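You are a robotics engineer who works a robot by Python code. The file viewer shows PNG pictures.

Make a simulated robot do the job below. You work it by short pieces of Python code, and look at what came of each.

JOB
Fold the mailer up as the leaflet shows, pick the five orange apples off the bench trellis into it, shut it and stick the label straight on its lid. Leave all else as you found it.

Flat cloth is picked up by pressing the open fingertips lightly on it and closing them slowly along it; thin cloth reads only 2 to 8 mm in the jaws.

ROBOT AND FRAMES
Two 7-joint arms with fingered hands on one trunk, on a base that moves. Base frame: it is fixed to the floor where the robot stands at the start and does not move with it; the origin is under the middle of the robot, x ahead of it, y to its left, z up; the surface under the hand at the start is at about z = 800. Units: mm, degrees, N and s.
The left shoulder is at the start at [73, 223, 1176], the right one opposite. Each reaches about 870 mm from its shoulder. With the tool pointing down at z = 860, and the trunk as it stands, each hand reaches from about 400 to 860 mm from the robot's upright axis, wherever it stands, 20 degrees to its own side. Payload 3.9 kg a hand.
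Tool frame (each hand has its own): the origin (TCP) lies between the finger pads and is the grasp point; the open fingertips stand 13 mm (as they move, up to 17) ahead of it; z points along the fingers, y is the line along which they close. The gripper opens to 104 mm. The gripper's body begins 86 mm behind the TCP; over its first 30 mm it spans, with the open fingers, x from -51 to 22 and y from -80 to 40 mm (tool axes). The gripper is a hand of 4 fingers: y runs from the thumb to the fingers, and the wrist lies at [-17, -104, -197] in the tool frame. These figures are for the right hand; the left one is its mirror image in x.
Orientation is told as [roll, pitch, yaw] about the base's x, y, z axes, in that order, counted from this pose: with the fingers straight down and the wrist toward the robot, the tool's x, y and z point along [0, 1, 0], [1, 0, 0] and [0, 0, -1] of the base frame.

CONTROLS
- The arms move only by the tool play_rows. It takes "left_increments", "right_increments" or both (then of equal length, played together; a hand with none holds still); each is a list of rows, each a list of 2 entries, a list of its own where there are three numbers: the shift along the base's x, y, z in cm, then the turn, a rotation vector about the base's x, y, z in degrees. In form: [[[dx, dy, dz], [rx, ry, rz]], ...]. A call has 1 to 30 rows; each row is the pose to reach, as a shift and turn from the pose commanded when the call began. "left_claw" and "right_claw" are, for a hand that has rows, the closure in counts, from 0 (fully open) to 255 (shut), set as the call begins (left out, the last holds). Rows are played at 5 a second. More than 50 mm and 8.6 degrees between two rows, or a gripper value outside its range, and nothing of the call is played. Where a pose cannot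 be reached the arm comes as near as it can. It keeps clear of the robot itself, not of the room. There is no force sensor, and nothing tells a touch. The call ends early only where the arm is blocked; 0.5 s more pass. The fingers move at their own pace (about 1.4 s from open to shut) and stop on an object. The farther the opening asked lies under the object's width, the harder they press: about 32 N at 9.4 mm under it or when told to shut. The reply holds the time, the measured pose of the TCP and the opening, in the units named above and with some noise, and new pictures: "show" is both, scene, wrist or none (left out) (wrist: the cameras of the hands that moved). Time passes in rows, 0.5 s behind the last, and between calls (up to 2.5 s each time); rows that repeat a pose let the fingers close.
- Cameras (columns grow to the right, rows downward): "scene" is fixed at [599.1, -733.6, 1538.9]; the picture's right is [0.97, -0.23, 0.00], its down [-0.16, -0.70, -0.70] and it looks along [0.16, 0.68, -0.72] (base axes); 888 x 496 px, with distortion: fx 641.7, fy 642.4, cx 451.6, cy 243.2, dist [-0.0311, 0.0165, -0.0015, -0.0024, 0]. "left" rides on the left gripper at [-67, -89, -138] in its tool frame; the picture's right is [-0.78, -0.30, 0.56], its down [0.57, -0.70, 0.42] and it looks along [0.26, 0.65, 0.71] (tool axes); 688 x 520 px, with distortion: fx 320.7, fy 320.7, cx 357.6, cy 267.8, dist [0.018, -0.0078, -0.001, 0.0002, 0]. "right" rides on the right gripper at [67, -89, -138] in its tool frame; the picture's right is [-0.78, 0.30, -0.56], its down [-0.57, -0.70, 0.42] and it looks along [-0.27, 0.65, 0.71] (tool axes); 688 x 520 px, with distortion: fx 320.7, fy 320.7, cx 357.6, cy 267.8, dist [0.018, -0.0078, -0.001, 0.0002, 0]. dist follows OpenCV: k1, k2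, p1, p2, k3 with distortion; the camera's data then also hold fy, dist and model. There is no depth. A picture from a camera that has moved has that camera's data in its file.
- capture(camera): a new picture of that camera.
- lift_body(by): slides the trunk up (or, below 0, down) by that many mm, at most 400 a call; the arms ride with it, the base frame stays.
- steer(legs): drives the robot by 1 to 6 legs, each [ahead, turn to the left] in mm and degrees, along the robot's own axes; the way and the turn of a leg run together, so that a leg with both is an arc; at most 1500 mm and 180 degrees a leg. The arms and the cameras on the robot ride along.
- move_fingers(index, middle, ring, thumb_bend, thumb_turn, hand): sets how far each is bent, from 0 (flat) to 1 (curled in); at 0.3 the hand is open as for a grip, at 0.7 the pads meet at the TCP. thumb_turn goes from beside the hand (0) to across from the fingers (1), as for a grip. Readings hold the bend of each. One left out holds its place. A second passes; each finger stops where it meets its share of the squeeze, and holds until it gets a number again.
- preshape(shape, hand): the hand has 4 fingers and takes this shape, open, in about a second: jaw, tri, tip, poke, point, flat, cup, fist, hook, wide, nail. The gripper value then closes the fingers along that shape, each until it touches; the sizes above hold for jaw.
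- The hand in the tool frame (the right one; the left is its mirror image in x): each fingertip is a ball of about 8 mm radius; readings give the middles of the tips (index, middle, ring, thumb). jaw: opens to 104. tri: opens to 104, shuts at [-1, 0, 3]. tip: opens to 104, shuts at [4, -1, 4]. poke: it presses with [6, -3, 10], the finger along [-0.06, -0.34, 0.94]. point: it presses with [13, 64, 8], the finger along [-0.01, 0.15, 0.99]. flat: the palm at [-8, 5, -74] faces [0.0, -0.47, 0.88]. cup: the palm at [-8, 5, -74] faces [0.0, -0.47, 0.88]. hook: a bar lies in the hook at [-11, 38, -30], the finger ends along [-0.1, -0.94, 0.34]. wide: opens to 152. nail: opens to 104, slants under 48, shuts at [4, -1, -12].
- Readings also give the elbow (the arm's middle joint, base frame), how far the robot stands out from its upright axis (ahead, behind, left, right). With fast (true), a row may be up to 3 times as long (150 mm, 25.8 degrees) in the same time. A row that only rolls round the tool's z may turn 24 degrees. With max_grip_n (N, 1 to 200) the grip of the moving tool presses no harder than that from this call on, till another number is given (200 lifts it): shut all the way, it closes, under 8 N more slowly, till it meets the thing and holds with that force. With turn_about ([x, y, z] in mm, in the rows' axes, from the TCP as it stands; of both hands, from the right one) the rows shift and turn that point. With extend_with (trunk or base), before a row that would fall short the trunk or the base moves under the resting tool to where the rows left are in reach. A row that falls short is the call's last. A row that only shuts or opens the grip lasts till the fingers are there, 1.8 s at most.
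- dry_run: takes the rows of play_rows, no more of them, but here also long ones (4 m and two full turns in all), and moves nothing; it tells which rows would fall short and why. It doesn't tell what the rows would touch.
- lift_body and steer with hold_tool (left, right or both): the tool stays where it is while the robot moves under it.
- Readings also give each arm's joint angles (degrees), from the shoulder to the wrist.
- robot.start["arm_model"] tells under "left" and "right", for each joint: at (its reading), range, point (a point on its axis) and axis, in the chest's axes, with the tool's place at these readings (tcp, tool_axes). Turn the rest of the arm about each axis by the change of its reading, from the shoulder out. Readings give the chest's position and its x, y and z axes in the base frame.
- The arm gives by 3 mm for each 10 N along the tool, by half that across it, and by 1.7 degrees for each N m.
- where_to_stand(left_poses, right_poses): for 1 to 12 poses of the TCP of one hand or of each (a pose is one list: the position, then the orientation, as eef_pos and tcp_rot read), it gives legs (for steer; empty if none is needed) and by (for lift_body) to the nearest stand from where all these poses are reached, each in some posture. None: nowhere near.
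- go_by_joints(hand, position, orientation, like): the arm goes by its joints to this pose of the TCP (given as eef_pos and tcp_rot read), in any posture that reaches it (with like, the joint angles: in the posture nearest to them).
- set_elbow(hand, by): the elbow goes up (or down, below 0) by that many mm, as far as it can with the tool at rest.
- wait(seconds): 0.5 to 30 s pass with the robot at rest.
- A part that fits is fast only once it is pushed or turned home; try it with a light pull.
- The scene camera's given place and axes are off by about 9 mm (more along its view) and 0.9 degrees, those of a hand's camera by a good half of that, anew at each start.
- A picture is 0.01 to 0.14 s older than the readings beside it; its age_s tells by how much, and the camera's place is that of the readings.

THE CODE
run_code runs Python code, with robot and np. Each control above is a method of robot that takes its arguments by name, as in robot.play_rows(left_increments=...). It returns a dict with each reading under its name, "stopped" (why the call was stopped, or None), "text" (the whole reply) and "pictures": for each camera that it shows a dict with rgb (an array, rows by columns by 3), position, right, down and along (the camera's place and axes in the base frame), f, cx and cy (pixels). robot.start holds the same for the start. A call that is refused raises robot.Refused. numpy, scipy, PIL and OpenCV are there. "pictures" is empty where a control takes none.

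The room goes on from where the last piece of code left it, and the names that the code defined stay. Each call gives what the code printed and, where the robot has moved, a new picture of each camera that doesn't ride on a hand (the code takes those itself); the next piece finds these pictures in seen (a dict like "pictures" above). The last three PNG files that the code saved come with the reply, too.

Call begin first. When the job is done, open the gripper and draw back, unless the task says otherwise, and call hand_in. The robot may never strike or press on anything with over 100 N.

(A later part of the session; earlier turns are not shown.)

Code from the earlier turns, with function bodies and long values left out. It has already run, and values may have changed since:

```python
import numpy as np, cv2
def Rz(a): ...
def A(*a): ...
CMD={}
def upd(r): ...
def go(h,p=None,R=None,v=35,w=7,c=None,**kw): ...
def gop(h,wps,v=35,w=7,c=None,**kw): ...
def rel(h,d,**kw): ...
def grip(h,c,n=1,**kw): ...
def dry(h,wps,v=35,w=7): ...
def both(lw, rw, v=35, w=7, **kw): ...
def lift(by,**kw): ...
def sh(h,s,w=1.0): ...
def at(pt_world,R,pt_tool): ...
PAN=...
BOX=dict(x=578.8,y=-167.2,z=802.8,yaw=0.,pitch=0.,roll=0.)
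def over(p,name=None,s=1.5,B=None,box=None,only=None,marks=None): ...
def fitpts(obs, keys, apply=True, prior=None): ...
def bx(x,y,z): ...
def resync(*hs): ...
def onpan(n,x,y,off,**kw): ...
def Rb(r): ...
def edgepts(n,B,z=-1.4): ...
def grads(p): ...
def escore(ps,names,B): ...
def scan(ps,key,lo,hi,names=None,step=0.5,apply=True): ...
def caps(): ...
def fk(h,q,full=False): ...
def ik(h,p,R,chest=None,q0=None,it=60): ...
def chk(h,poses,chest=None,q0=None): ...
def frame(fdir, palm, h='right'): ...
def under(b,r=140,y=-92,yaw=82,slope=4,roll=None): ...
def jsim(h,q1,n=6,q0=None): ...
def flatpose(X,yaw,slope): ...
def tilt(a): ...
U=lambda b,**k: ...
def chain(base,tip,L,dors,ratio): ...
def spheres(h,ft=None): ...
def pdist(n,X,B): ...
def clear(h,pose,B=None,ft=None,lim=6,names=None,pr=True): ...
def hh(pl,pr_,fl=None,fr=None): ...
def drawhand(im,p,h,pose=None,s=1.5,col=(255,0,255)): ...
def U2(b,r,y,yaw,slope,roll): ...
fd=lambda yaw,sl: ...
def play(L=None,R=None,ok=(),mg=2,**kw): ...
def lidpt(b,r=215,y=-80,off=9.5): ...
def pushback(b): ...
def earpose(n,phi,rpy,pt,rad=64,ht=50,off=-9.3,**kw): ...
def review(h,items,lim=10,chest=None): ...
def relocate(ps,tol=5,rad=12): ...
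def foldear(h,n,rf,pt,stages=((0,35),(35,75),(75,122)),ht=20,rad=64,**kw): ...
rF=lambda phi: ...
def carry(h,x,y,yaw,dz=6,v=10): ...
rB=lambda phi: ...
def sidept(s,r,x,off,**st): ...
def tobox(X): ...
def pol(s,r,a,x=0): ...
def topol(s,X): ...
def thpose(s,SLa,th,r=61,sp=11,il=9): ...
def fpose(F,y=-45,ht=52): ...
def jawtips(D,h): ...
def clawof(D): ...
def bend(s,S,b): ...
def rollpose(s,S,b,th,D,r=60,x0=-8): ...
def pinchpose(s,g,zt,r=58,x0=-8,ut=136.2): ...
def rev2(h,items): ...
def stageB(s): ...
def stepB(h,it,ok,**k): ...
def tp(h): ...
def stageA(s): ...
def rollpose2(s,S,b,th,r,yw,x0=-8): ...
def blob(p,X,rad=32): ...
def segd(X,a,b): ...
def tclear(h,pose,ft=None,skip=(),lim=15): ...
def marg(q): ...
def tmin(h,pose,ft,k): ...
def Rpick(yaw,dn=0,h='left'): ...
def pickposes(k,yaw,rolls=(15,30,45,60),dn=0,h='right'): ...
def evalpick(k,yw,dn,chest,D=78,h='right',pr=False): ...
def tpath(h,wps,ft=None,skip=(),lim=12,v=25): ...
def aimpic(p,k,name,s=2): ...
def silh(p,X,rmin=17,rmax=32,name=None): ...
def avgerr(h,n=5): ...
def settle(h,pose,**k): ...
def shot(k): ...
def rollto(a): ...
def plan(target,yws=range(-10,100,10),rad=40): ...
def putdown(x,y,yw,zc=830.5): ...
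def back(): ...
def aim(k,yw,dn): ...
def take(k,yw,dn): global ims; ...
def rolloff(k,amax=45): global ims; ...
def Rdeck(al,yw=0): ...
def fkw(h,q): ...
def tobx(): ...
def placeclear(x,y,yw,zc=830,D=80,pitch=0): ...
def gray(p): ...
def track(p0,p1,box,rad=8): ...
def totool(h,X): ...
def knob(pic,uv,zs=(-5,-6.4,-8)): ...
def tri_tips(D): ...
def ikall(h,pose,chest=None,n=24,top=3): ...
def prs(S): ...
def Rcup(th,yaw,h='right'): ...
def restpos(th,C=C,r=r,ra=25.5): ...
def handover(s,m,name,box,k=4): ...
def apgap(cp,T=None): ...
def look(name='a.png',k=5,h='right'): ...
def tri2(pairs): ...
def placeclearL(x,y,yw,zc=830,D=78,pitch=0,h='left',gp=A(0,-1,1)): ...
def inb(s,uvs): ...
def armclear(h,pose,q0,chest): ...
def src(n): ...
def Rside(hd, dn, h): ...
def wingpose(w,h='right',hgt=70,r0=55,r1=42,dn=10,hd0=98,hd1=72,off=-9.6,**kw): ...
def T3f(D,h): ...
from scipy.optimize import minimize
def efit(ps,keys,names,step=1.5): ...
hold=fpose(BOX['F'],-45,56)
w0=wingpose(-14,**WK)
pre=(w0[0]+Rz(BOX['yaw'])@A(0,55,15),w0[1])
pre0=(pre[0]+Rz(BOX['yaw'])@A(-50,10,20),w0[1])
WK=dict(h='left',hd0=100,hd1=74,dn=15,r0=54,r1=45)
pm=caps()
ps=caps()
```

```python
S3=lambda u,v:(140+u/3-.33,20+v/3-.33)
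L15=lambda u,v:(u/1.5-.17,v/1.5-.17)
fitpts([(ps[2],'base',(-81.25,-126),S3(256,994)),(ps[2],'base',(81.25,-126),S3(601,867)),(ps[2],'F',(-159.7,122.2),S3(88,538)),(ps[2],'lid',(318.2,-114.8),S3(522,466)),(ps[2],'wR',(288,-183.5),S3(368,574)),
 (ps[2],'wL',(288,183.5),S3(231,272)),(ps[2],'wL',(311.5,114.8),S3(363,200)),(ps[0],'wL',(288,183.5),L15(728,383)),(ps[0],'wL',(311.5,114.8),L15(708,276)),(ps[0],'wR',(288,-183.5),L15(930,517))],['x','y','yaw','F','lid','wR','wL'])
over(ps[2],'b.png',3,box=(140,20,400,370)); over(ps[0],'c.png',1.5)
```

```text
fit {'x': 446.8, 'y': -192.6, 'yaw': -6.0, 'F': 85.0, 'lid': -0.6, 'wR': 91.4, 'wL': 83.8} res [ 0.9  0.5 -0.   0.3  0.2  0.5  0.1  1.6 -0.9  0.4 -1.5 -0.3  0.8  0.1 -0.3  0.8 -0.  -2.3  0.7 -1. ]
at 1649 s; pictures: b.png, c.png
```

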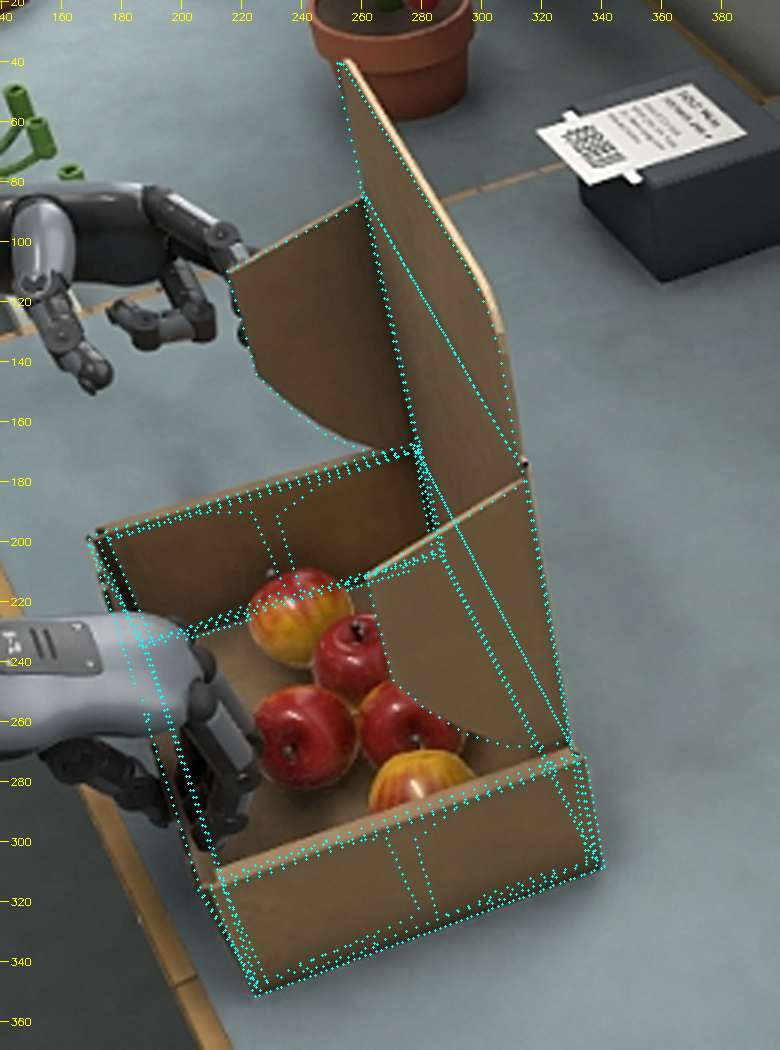

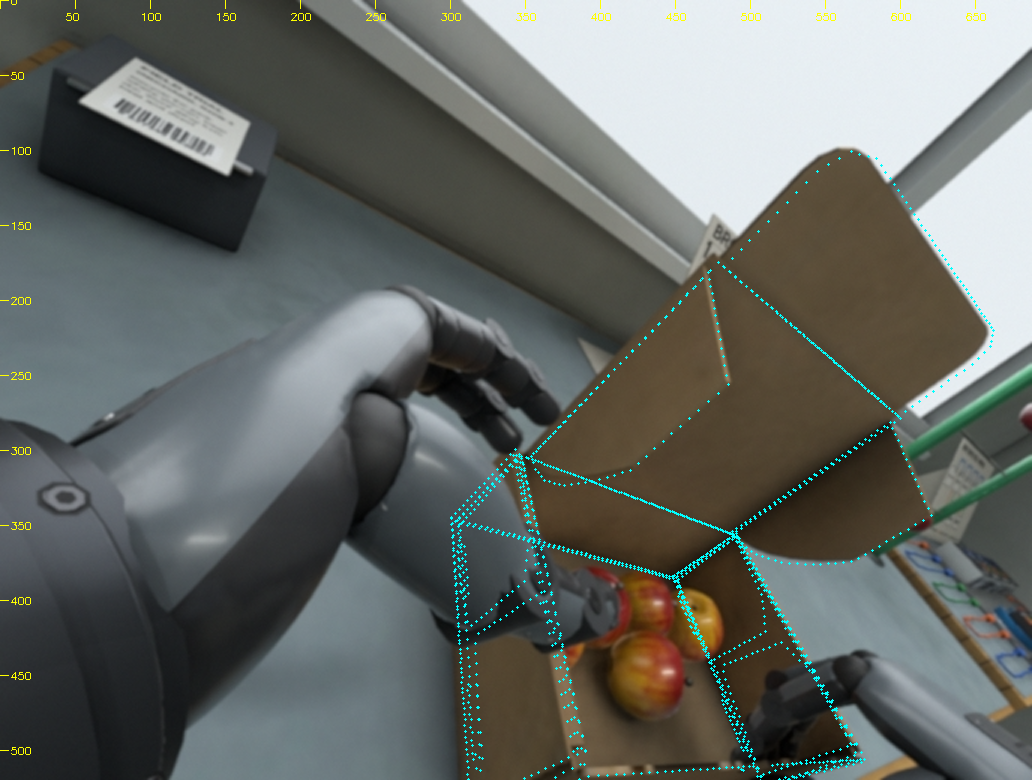

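```python
WK=dict(h='left',hd0=100,hd1=72,dn=15,r0=54,r1=47)
gop('left',[wingpose(72,B=90.5,lid=0,**WK)],v=10,ok=['wL'],quiet=True)
gop('left',[wingpose(w,B=90.5,lid=0,**WK) for w in (85,100,115,125,133,141)],v=5,ok=['wL'],quiet=True); tp('left')
BOX.update(wL=136); pm=caps(); over(pm[2],'a.png',3,box=(140,20,400,370))
gop('left',[wingpose(w,B=90.5,lid=0,**WK) for w in (125,110,95,80)],v=6,ok=['wL'],quiet=True)
rel('left',Rz(BOX['yaw'])@A(-5,35,5),v=8,ok=['wL'],quiet=True); upd(robot.wait(seconds=1))
BOX.update(wL=88); ps=caps(); over(ps[2],'b.png',3,box=(140,20,400,370)); over(ps[0],'c.png',1.5)
```

```text
gap 64.5 [ 44.1   84.6  947.44] [ 40.9   89.06 927.11] [-23.08 130.17 923.41] [-31.17  60.68 937.37] err [ 0.52 -0.27 -2.3 ]
at 1659 s; pictures: scene, a.png, b.png, c.png
```

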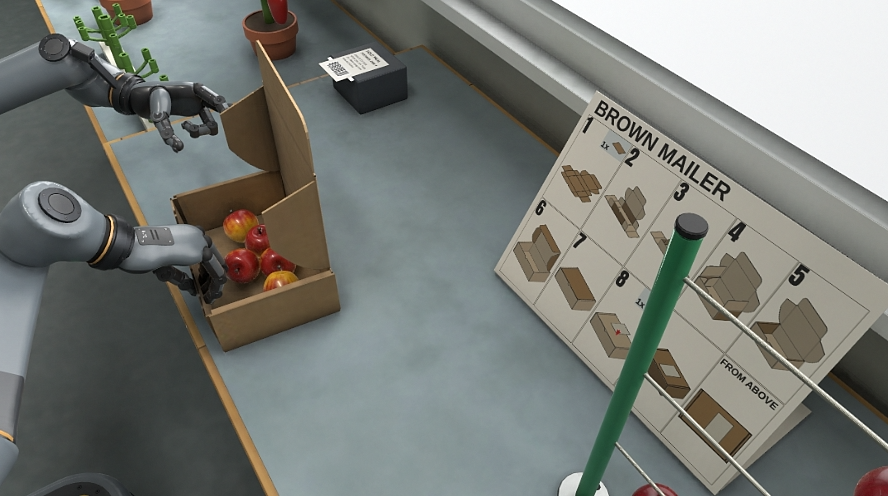

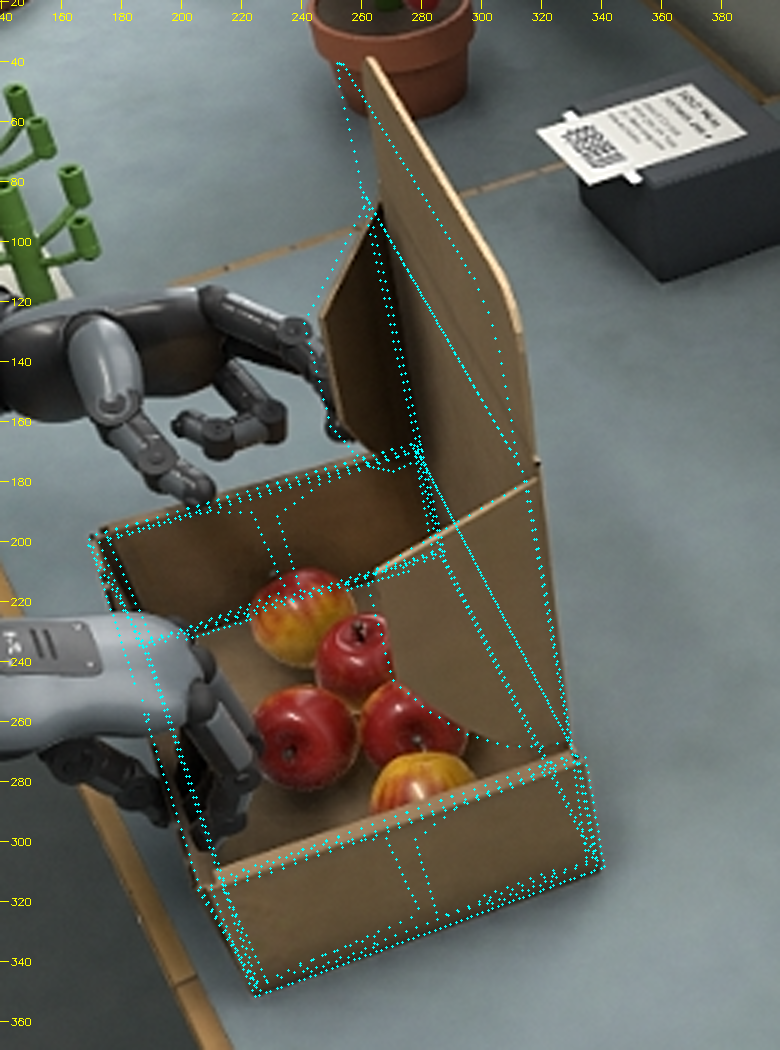

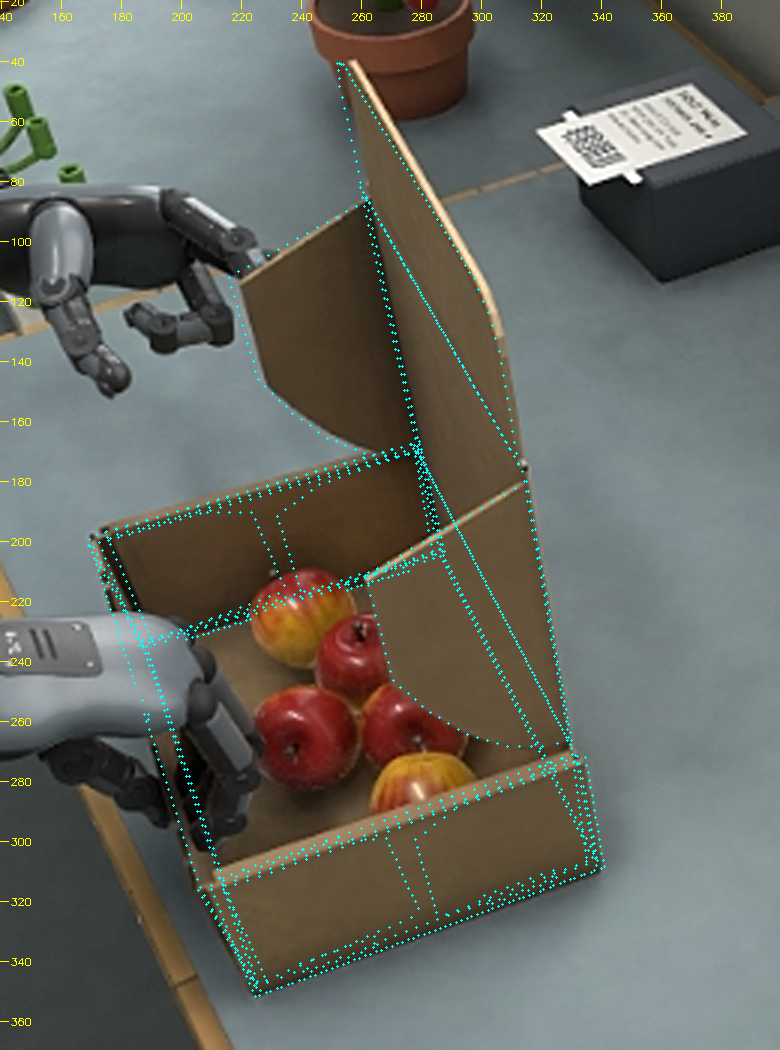

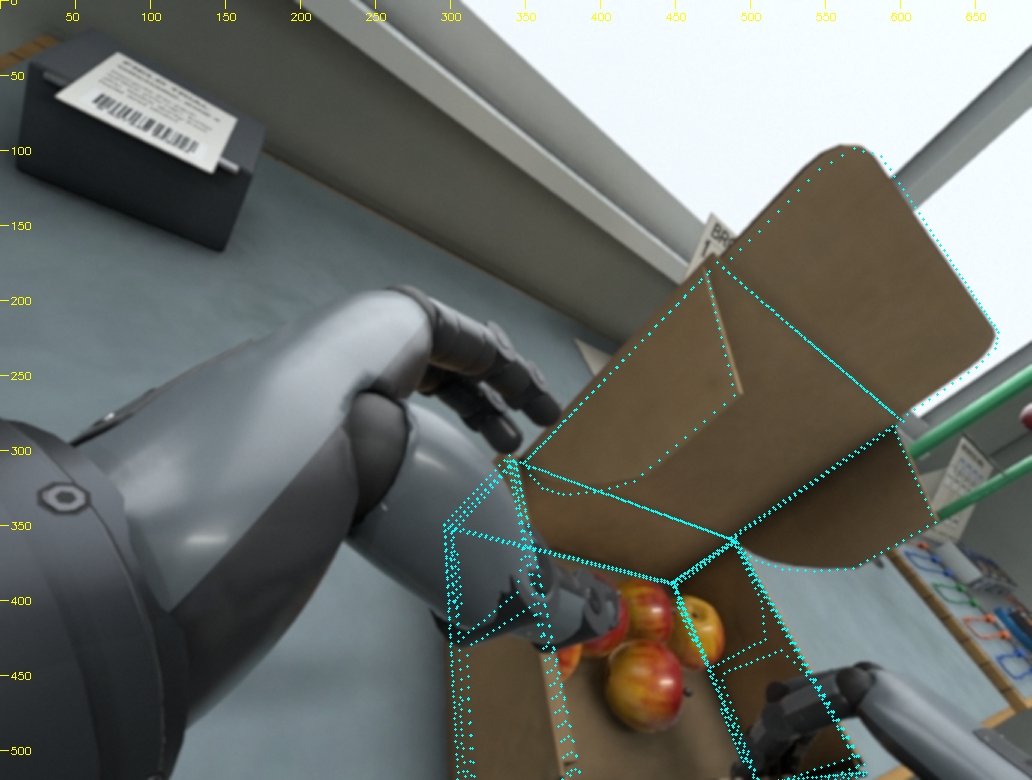

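```python
BOX.update(wL=90.5,wR=90,x=447.3,yaw=-6.2)
rel('right',[0,0,7],v=3,ok='all',quiet=True); grip('right',185,n=3,ok='all',quiet=True,max_grip_n=200); rel('right',[0,0,75],v=12,ok='all',quiet=True)
def backpose(lid=4,y=45,hg=108,off=9.4,hd=-25,dn=-6):
    return at(onpan('lid',159.6+hg,y,off,lid=lid),Rpick(BOX['yaw']+hd,dn,'left'),A(-10,39,4))
def tuckpose(t,lid=4,y=-55,s0=62,s1=50,p0=0,p1=0,yw=0,off=-9.6):
    k=np.clip(t/105,0,1.1); return at(onpan('tuck',318.2+s0+(s1-s0)*k,y,off,tuck=t,lid=lid),Rb([0,p0+(p1-p0)*k,yw]),A(0,39,4))
bp=backpose()
for cz in (1230,1330):
    ch=(A(-138.7,-187.3,cz),0.); print(cz,prs(ikall('left',bp,chest=ch,n=10,top=2)))
    for t in (-12,0,45,105): print('   ',t,prs(ikall('right',tuckpose(t),chest=ch,n=8,top=1)))
for t in (-12,0,30,60,90,105):
    B={**BOX,'tuck':max(t,0),'lid':4}; ps_=tuckpose(t)
    print(t,clear('right',ps_,B,ft=T3f(79,'right'),lim=15,pr=False),'|',clear('left',bp,B,lim=15,pr=False),'|',hh(bp,ps_,None,T3f(79,'right')))
```

```text
1230 m27 [7, 4, -33, 101, 106, 43, -11] el[-7, 40, 946] | m15 [2, -7, -23, 79, -115, -32, -157] el[-30, -13, 946]
    -12 m8 [51, 19, -29, 101, 17, -107, 50] el[188, -449, 1080]
    0 m43 [97, 57, -81, 92, -108, 72, -114] el[192, -548, 1331]
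    45 m23 [76, 56, -67, 121, 53, -88, 87] el[189, -573, 1245]
    105 m21 [76, 57, -77, 123, 48, -82, 93] el[186, -577, 1245]
1330 m34 [18, 11, -49, 81, 101, 57, 14] el[44, 64, 1062] | m27 [14, 4, -39, 58, -105, -50, -140] el[28, 34, 1055]
    -12 m48 [90, 52, -87, 89, -116, 64, -108] el[207, -537, 1393]
    0 m47 [89, 53, -84, 93, -117, 66, -107] el[204, -544, 1389]
    45 m43 [90, 55, -89, 101, -120, 67, -98] el[200, -549, 1397]
    105 m39 [88, 52, -93, 102, -125, 64, -92] el[207, -541, 1380]
-12 tuck:ring1=13 | lid:idx3=0 | L.th2-R.th3=101
0 tuck:idx3=0 | lid:idx3=0 | L.th2-R.th3=104
30 tuck:idx3=0 | lid:idx3=0 | L.th1-R.th3=97
60 tuck:mid3=0 | lid:idx3=0 | L.cam-R.th2=72
90 tuck:mid3=-0 | lid:idx3=0 | L.th2-R.idx3=46
105 tuck:mid3=-0 | lid:idx3=0 | L.th2-R.idx3=34
at 1663 s; pictures: scene
```

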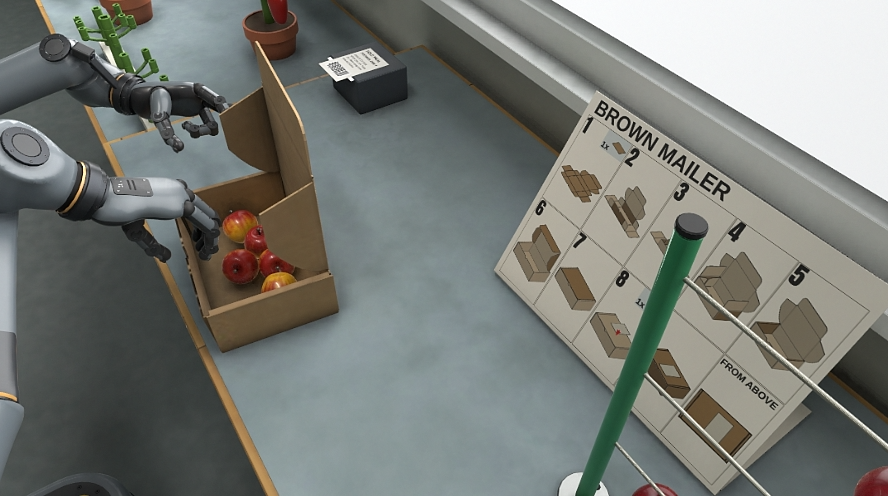

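```python
rel('left',Rz(BOX['yaw'])@A(-70,10,0),v=15,quiet=True)
lift(100); sh('right','tri',1.0); grip('right',100,n=3,quiet=True)
ps=caps(); 
def refit(ps,keys=('x','y','yaw','lid'),names=('SR','lid','tuck','wL','wR','F','B')): efit(ps,list(keys),list(names))
refit([ps[2]]); over(ps[2],'a.png',3,box=(140,20,400,370))
b0=backpose(off=90); b1=backpose(lid=4,off=12)
print(tobox(CMD['left'][0]),dry('left',[b0,b1])[:100]); print(dry('right',[(tuckpose(-14)[0]+A(-90,0,45),Rb([0,0,0])),(tuckpose(-14)[0]+A(0,0,40),Rb([0,0,0]))]+[tuckpose(t) for t in range(-14,110,10)])[:200])
```

```text
tri [0.31, 0.3, 0.95, 0.38, 0.98] [[12.7, 58.3, 3.1], [-10.8, 60.4, 4.3], [-30.0, -7.1, -53.9], [0.1, -59.4, 1.0]]
efit {'x': 446.1, 'y': -190.5, 'yaw': -7.0, 'lid': -0.9} 2927 -> 3419
[ -84.42  173.84 1044.  ] every row is in reach
left fingertips at the last pose, as now bent (base frame): [[533.0, 32.0, 987
every row is in reach
right fingertips at the last pose, as now bent (base frame): [[512.0, -66.0, 1030.0], [516.0, -87.0, 1030.0], [476.0, -116.0, 1088.0], [437.0, -94.0, 1031.0]]
at 1671 s; pictures: scene, a.png
```

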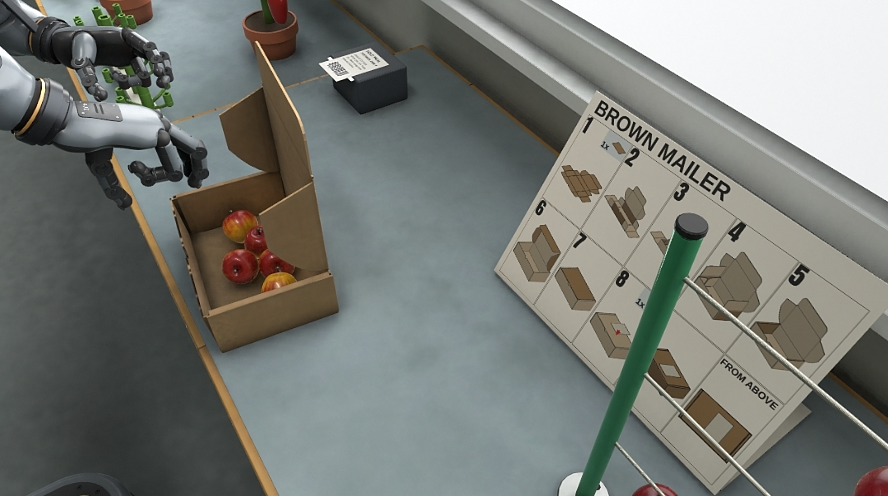

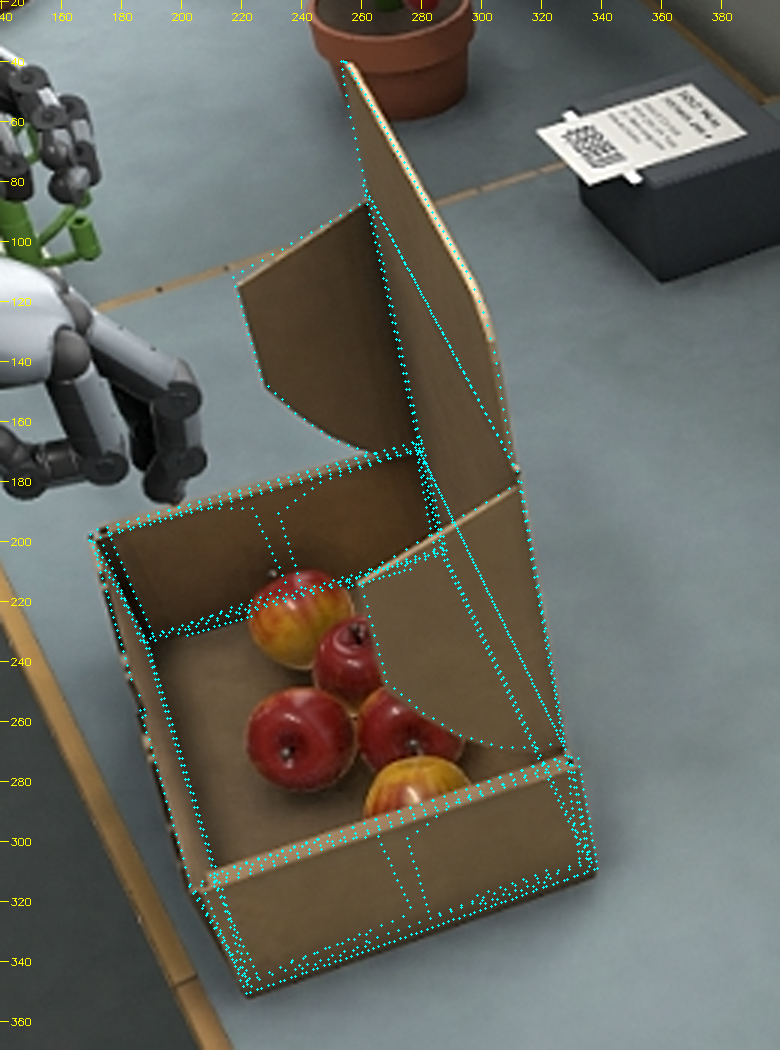

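```python
t0_=tuckpose(-12,lid=-1)
gop('right',[(t0_[0]+A(-90,0,45),t0_[1]),(t0_[0]+A(0,0,40),t0_[1]),t0_],v=20,mg=4)
gop('left',[(bx(-70,120,1010),b0[1]),b0],v=20,mg=6,quiet=True); b1=backpose(lid=3.5); go('left',*b1,v=10,mg=3)
tp('left'); tp('right'); ps=caps(); over(ps[2],'a.png',3,box=(140,0,400,370))
```

```text
R p=[ 505.04 -253.84 1101.6 ] rpy=[ 0.2 -0.1 -7. ] err=[ 0.17 -0.75  0.65] aerr=0.2 gap=65.6 j=[45, 25, -40, 98, 19, -92, 58] elb=[169, -485, 1165] t=1674.4
  L p=[ 493.98 -186.28  976.3 ] rpy=[-96.    0.2  57.8] err=[ 2.15 -1.18 -0.38] aerr=0.3 gap=64.6 j=[14, 8, -43, 82, 95, 50, 13] elb=[23, 52, 1057] t=1680.2
gap 64.6 [ 66.75  44.16 986.57] [ 68.16  41.76 965.7 ] [ -1.74  24.7  940.77] [ 32.42 -26.93 976.2 ] err [ 2.15 -1.18 -0.38]
gap 65.6 [ 105.07  -45.73 1096.57] [ 106.27  -67.14 1097.72] [  59.67  -86.74 1154.39] [  27.27  -55.94 1097.8 ] err [ 0.33 -0.91  0.45]
at 1680 s; pictures: scene, a.png
```

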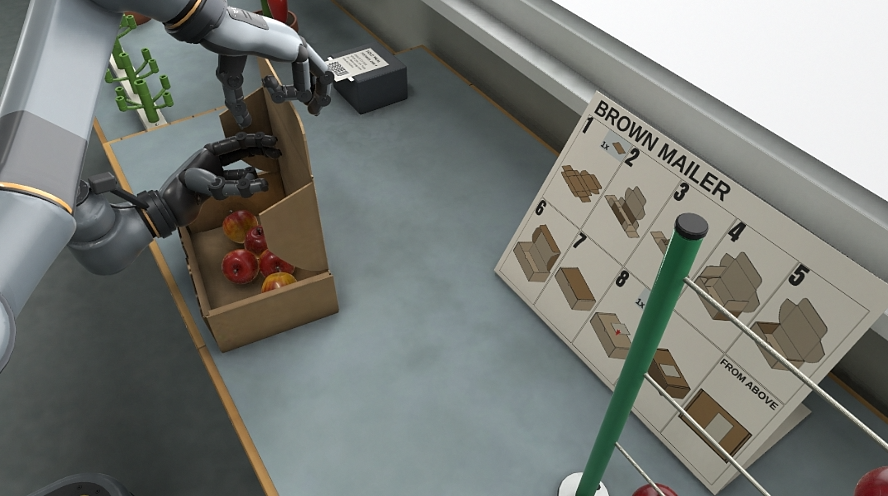

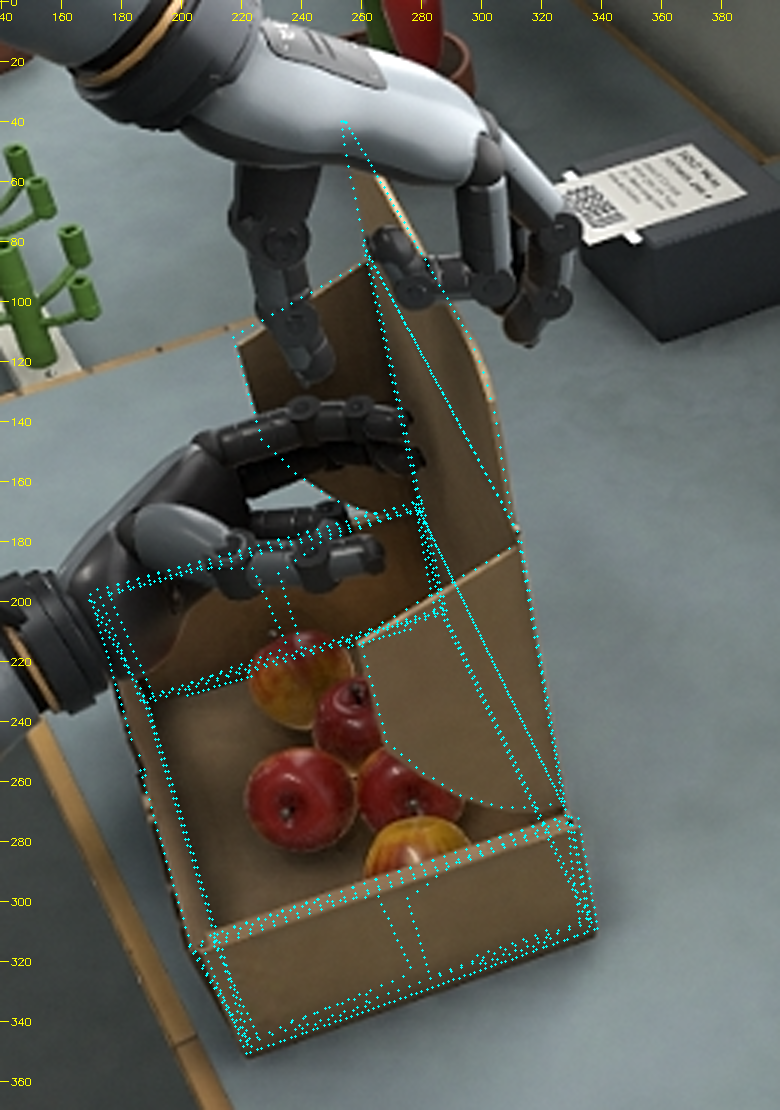

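```python
bp=backpose(lid=3.5,y=25)
for t in (0,30,60,90,108):
    B={**BOX,'tuck':max(t,0),'lid':4}; ps_=tuckpose(t,y=20)
    print(t,clear('right',ps_,B,lim=15,pr=False),'|',clear('left',bp,B,lim=20,pr=False),'|',hh(bp,ps_))
print(dry('right',[tuckpose(-12,lid=-1,y=20)]+[tuckpose(t,y=20) for t in range(0,110,10)])[:40],dry('left',[bp])[:40])
```

```text
0 tuck:idx3=0 | lid:idx3=-1 | L.idx3-R.idx3=98
30 tuck:idx3=-0 | lid:idx3=-1 | L.idx2-R.idx3=90
60 tuck:idx3=-0 | lid:idx3=-1 | L.th1-R.th3=70
90 tuck:idx3=-0 | lid:idx3=-1 | L.th1-R.th3=43
108 tuck:idx3=-0 | lid:idx3=-1 tuck:th2=13 | L.th1-R.th3=28
every row is in reach
right fingertips a every row is in reach
left fingertips at
at 1680 s; pictures: scene
```

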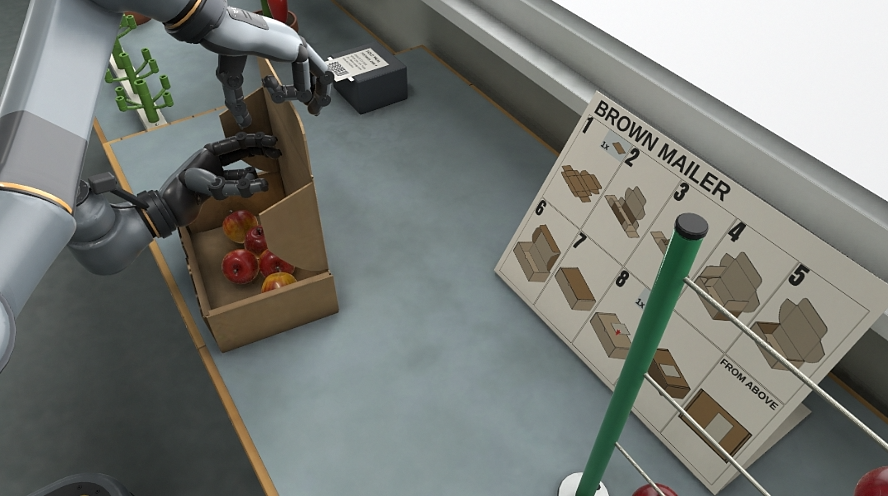

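```python
both([bp],[tuckpose(-12,lid=-1,y=20)],v=12,quiet=True)
gop('right',[tuckpose(t,y=20,lid=l) for t,l in ((0,0),(3,3),(12,3.5),(25,4),(37,4),(50,4))],v=5,ok=['tuck','lid'],quiet=True); tp('right'); tp('left')
BOX.update(tuck=48,lid=4); ps=caps(); over(ps[2],'a.png',3,box=(140,0,400,370)); over(ps[0],'b.png',1.5)
```

```text
gap 64.4 [  26.9    29.28 1082.2 ] [  28.      8.48 1082.31] [ -18.89  -10.72 1138.86] [ -51.     19.68 1081.9 ] err [-0.93 -0.11  2.98]
gap 64.4 [ 63.08  25.27 985.73] [ 64.47  22.81 964.87] [ -5.4    5.44 940.09] [ 28.99 -45.97 975.64] err [-1.27  0.26 -1.08]
at 1687 s; pictures: scene, a.png, b.png
```

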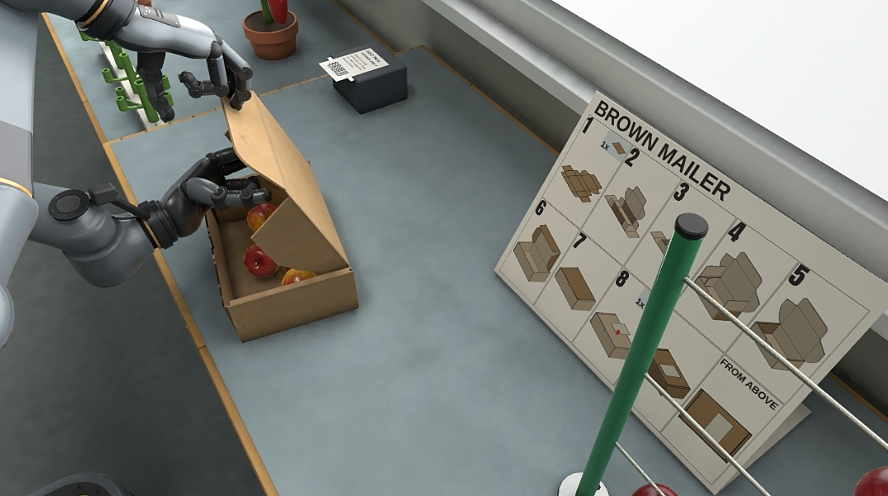

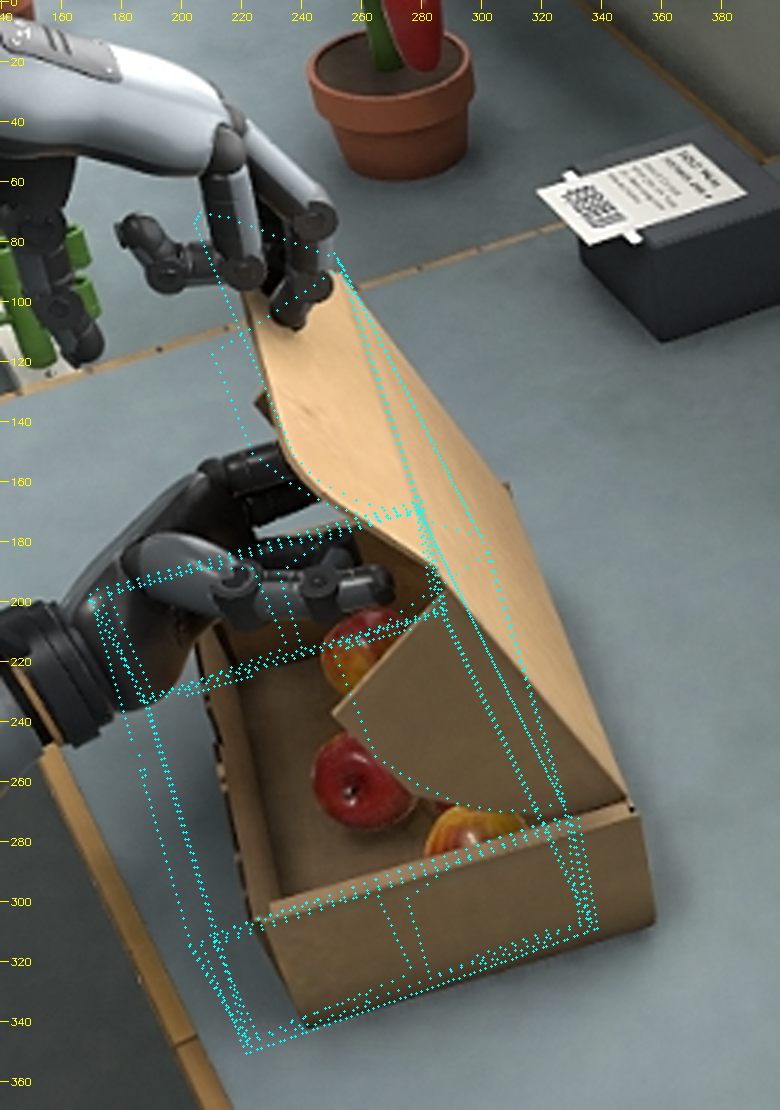

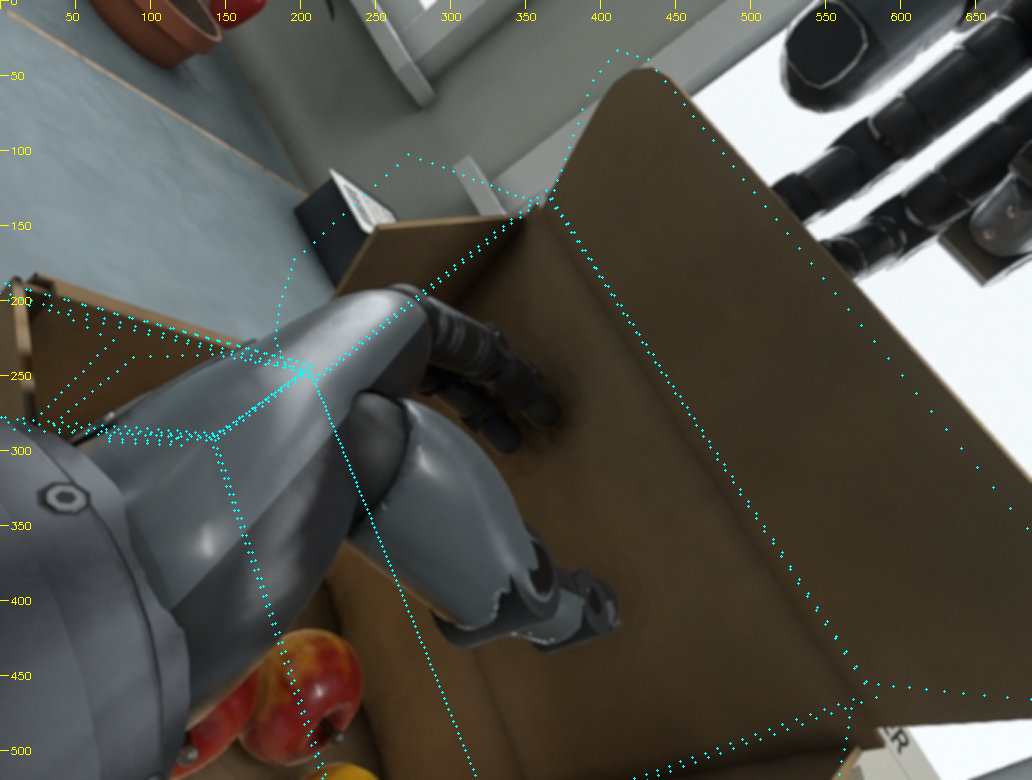

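```python
sA=ps
fitpts([(ps[2],'base',(-81.25,-126),(140+305/3,1027/3)),(ps[2],'base',(81.25,-126),(140+655/3,922/3)),(ps[2],'lid',(318.2,-114.8),(140+447/3,598/3)),(ps[2],'wR',(288,-183.5),(140+333/3,713/3)),(ps[0],'tuck',(392,90),L15(655,69)),(ps[0],'lid',(318.2,114.8),L15(540,205)),(ps[0],'F',(-159.7,122.2),L15(15,278))],['x','y','yaw','lid','tuck'])
over(ps[2],'a.png',3,box=(140,0,400,370))
rel('right',Rz(-7)@A(25,0,15),v=5,ok='all',quiet=True); rel('right',Rz(-7)@A(45,0,10),v=8,ok='all',quiet=True); rel('right',[0,0,40],v=15,ok='all',quiet=True)
rel('left',Rz(-7)@A(-15,0,0),v=8,ok='all',quiet=True); upd(robot.wait(seconds=1))
ps=caps(); BOX.update(lid=8,tuck=3); over(ps[2],'b.png',3,box=(140,0,400,370))
```

```text
fit {'x': 480.8, 'y': -196.7, 'yaw': -11.5, 'lid': 21.0, 'tuck': 18.7} res [-0.7 -1.3 -2.1  0.1 -2.3 -5.6  0.  -1.2 -1.1  4.3 -6.7  3.  -1.8  1.6]
at 1693 s; pictures: scene, a.png, b.png
```

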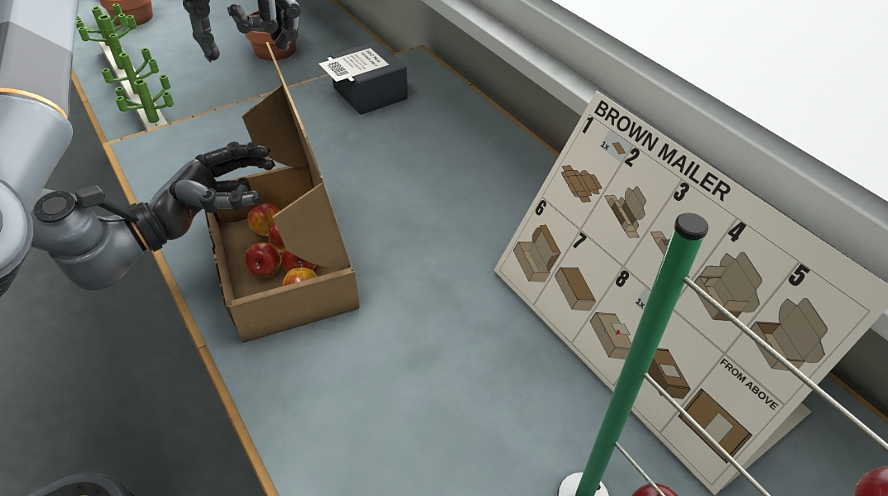

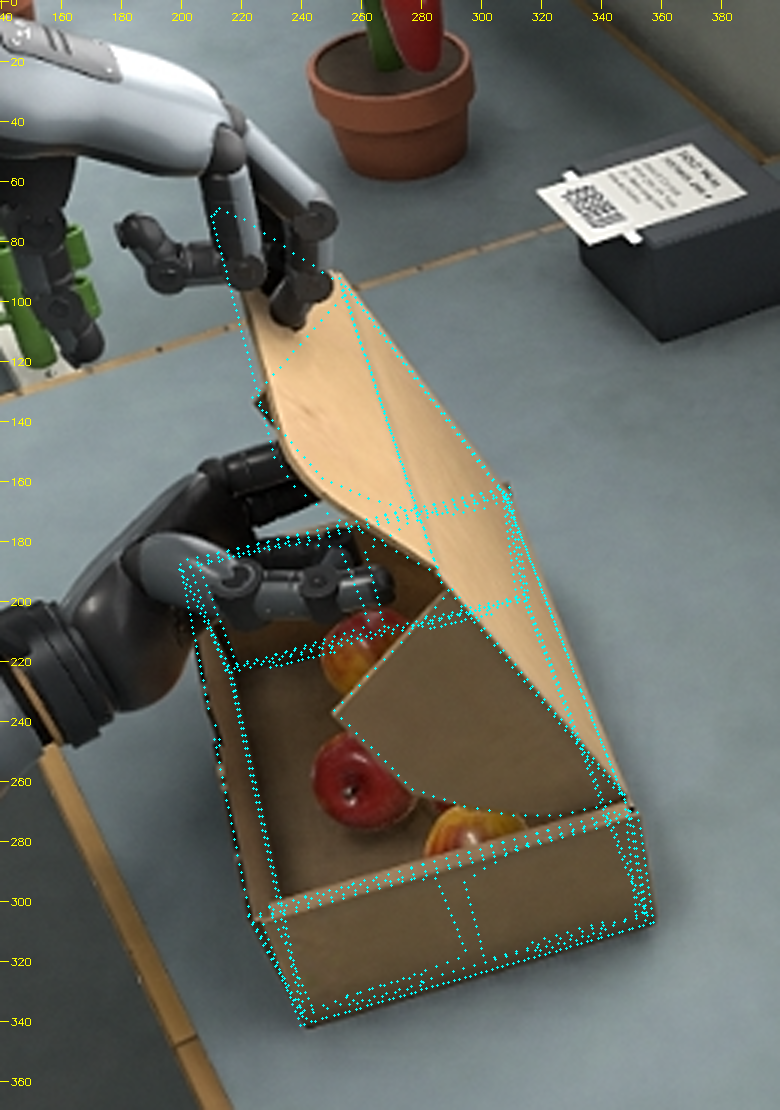

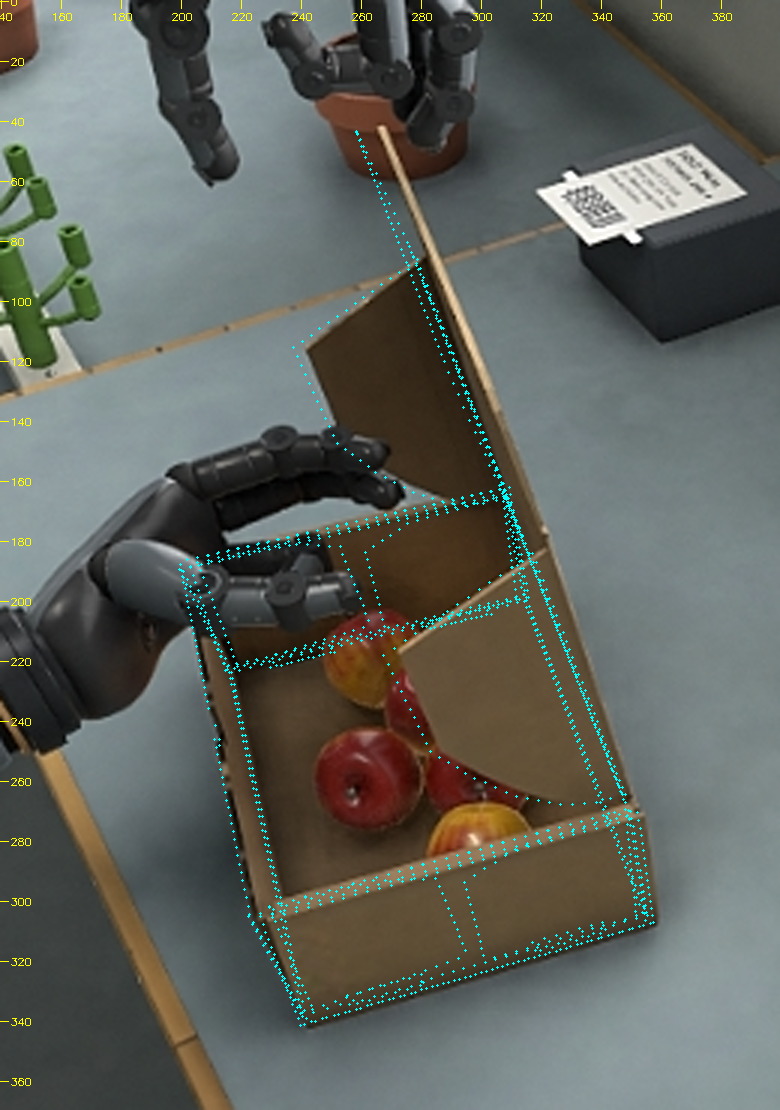

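```python
BOX.update(lid=6,tuck=1); refit([ps[2],ps[0]],keys=('x','y','yaw','lid','tuck')); over(ps[2],'b.png',3,box=(140,0,400,370))
LD=13
bp=backpose(lid=LD,y=4,hg=147,dn=-18); bp2=backpose(lid=LD,y=4,hg=120,dn=-18)
TK=dict(y=2,s0=65,s1=52)
for t,b in ((0,bp),(30,bp),(50,bp),(65,bp),(65,bp2),(90,bp2),(108,bp2)):
    B={**BOX,'tuck':max(t,0),'lid':LD}; ps_=tuckpose(t,lid=LD,**TK)
    print(t,clear('right',ps_,B,lim=15,pr=False),'|',clear('left',b,B,lim=20,pr=False),'|',hh(b,ps_))
chk('left',[bp,bp2]); print(dry('left',[bp,bp2])[:60]); print(dry('right',[tuckpose(-12,lid=6,**TK)]+[tuckpose(t,lid=LD,**TK) for t in range(0,110,10)])[:40])
```

```text
efit {'x': 483.5, 'y': -196.8, 'yaw': -11.2, 'lid': 6.8, 'tuck': -1.0} 4550 -> 5137
0 tuck:idx3=0 | lid:mid3=-1 tuck:idx3=6 | L.idx3-R.idx3=65
30 tuck:idx3=1 | lid:mid3=-1 tuck:idx3=6 | L.idx3-R.idx3=56
50 tuck:idx3=1 | lid:mid3=-1 tuck:idx3=6 | L.idx2-R.idx3=46
65 tuck:idx3=1 | lid:mid3=-1 tuck:idx3=6 | L.idx1-R.idx3=35
65 tuck:idx3=1 | lid:mid3=-1 F:palm=18 | L.idx2-R.idx3=61
90 tuck:mid3=1 | lid:mid3=-1 F:palm=18 | L.idx1-R.idx3=39
108 tuck:mid3=0 | tuck:th2=-2 lid:mid3=-1 F:palm=18 | L.idx1-R.idx3=24
  l p=[ 497 -231 1010] q=[ 23   5 -52  71  89  59  31] e=0/0 elb=[  66   29 1071] wrist=[ 289 -208  933]
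  l p=[ 503 -232  984] q=[ 28   3 -56  61  90  63  38] e=0/0 elb=[  84   14 1080] wrist=[ 295 -209  907]
every row is in reach
left fingertips at the last pose, as n
every row is in reach
right fingertips a
at 1693 s; pictures: scene, b.png
```

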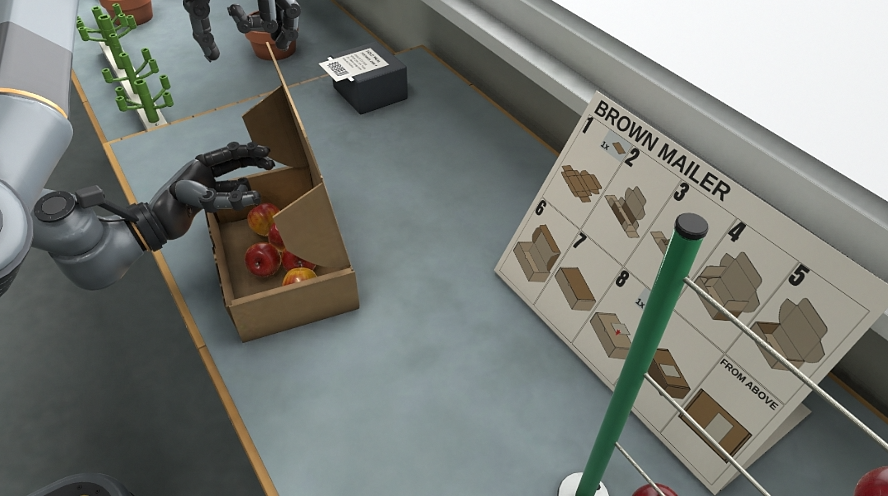

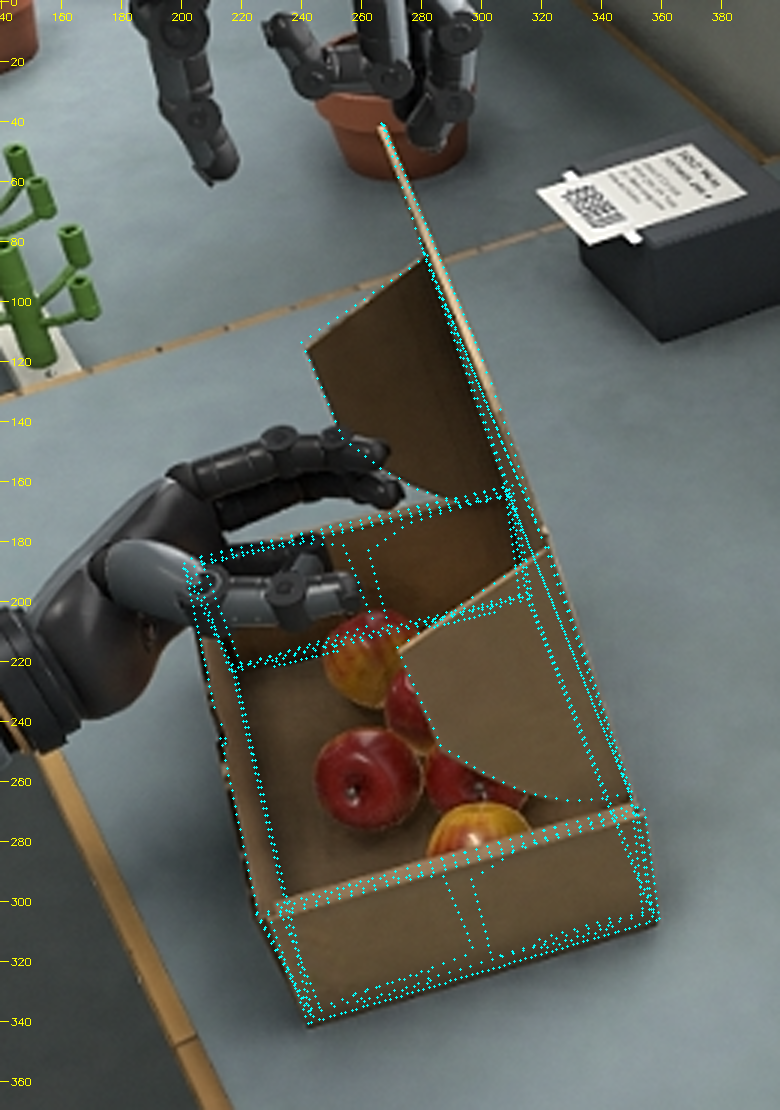

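```python
bp=backpose(lid=LD,y=4,hg=149,dn=-6); bp2=backpose(lid=LD,y=4,hg=112,dn=-13)
for t,b in ((30,bp),(55,bp),(55,bp2),(108,bp2)):
    B={**BOX,'tuck':max(t,0),'lid':LD}; print(t,clear('left',b,B,lim=20,pr=False))
go('left',*bp,v=10,mg=3)
t0_=tuckpose(-12,lid=6.8,**TK); gop('right',[(t0_[0]+A(0,0,35),t0_[1]),t0_],v=12,mg=3,quiet=True)
gop('right',[tuckpose(t,lid=l,**TK) for t,l in ((0,7),(4,12),(14,LD),(25,LD),(35,LD))],v=5,ok=['tuck','lid'],quiet=True); tp('right'); tp('left')
BOX.update(tuck=33,lid=LD); ps=caps(); over(ps[2],'a.png',3,box=(140,0,400,370)); over(ps[0],'b.png',1.5)
```

```text
30 lid:idx3=0 tuck:idx3=5
55 lid:idx3=0 tuck:idx3=4
55 lid:idx3=0 F:palm=19
108 lid:idx3=0 tuck:th2=4 F:palm=19
  L p=[ 495.69 -228.94 1011.8 ] rpy=[-96.    0.3  53.9] err=[ 0.69  0.84 -0.52] aerr=0.3 gap=63.8 j=[16, 6, -44, 85, 101, 48, 6] elb=[35, 40, 1058] t=1694.2
gap 65.3 [   5.01   11.49 1083.34] [   6.21   -9.31 1083.37] [ -40.58  -28.94 1139.86] [ -72.84    1.49 1082.99] err [ 0.58 -0.34  1.1 ]
gap 64.8 [  37.04    4.24 1020.97] [  37.82    2.11 1000.03] [-31.91 -15.7  975.18] [   2.81  -66.93 1010.67] err [-0.65  0.37 -1.62]
at 1700 s; pictures: scene, a.png, b.png
```

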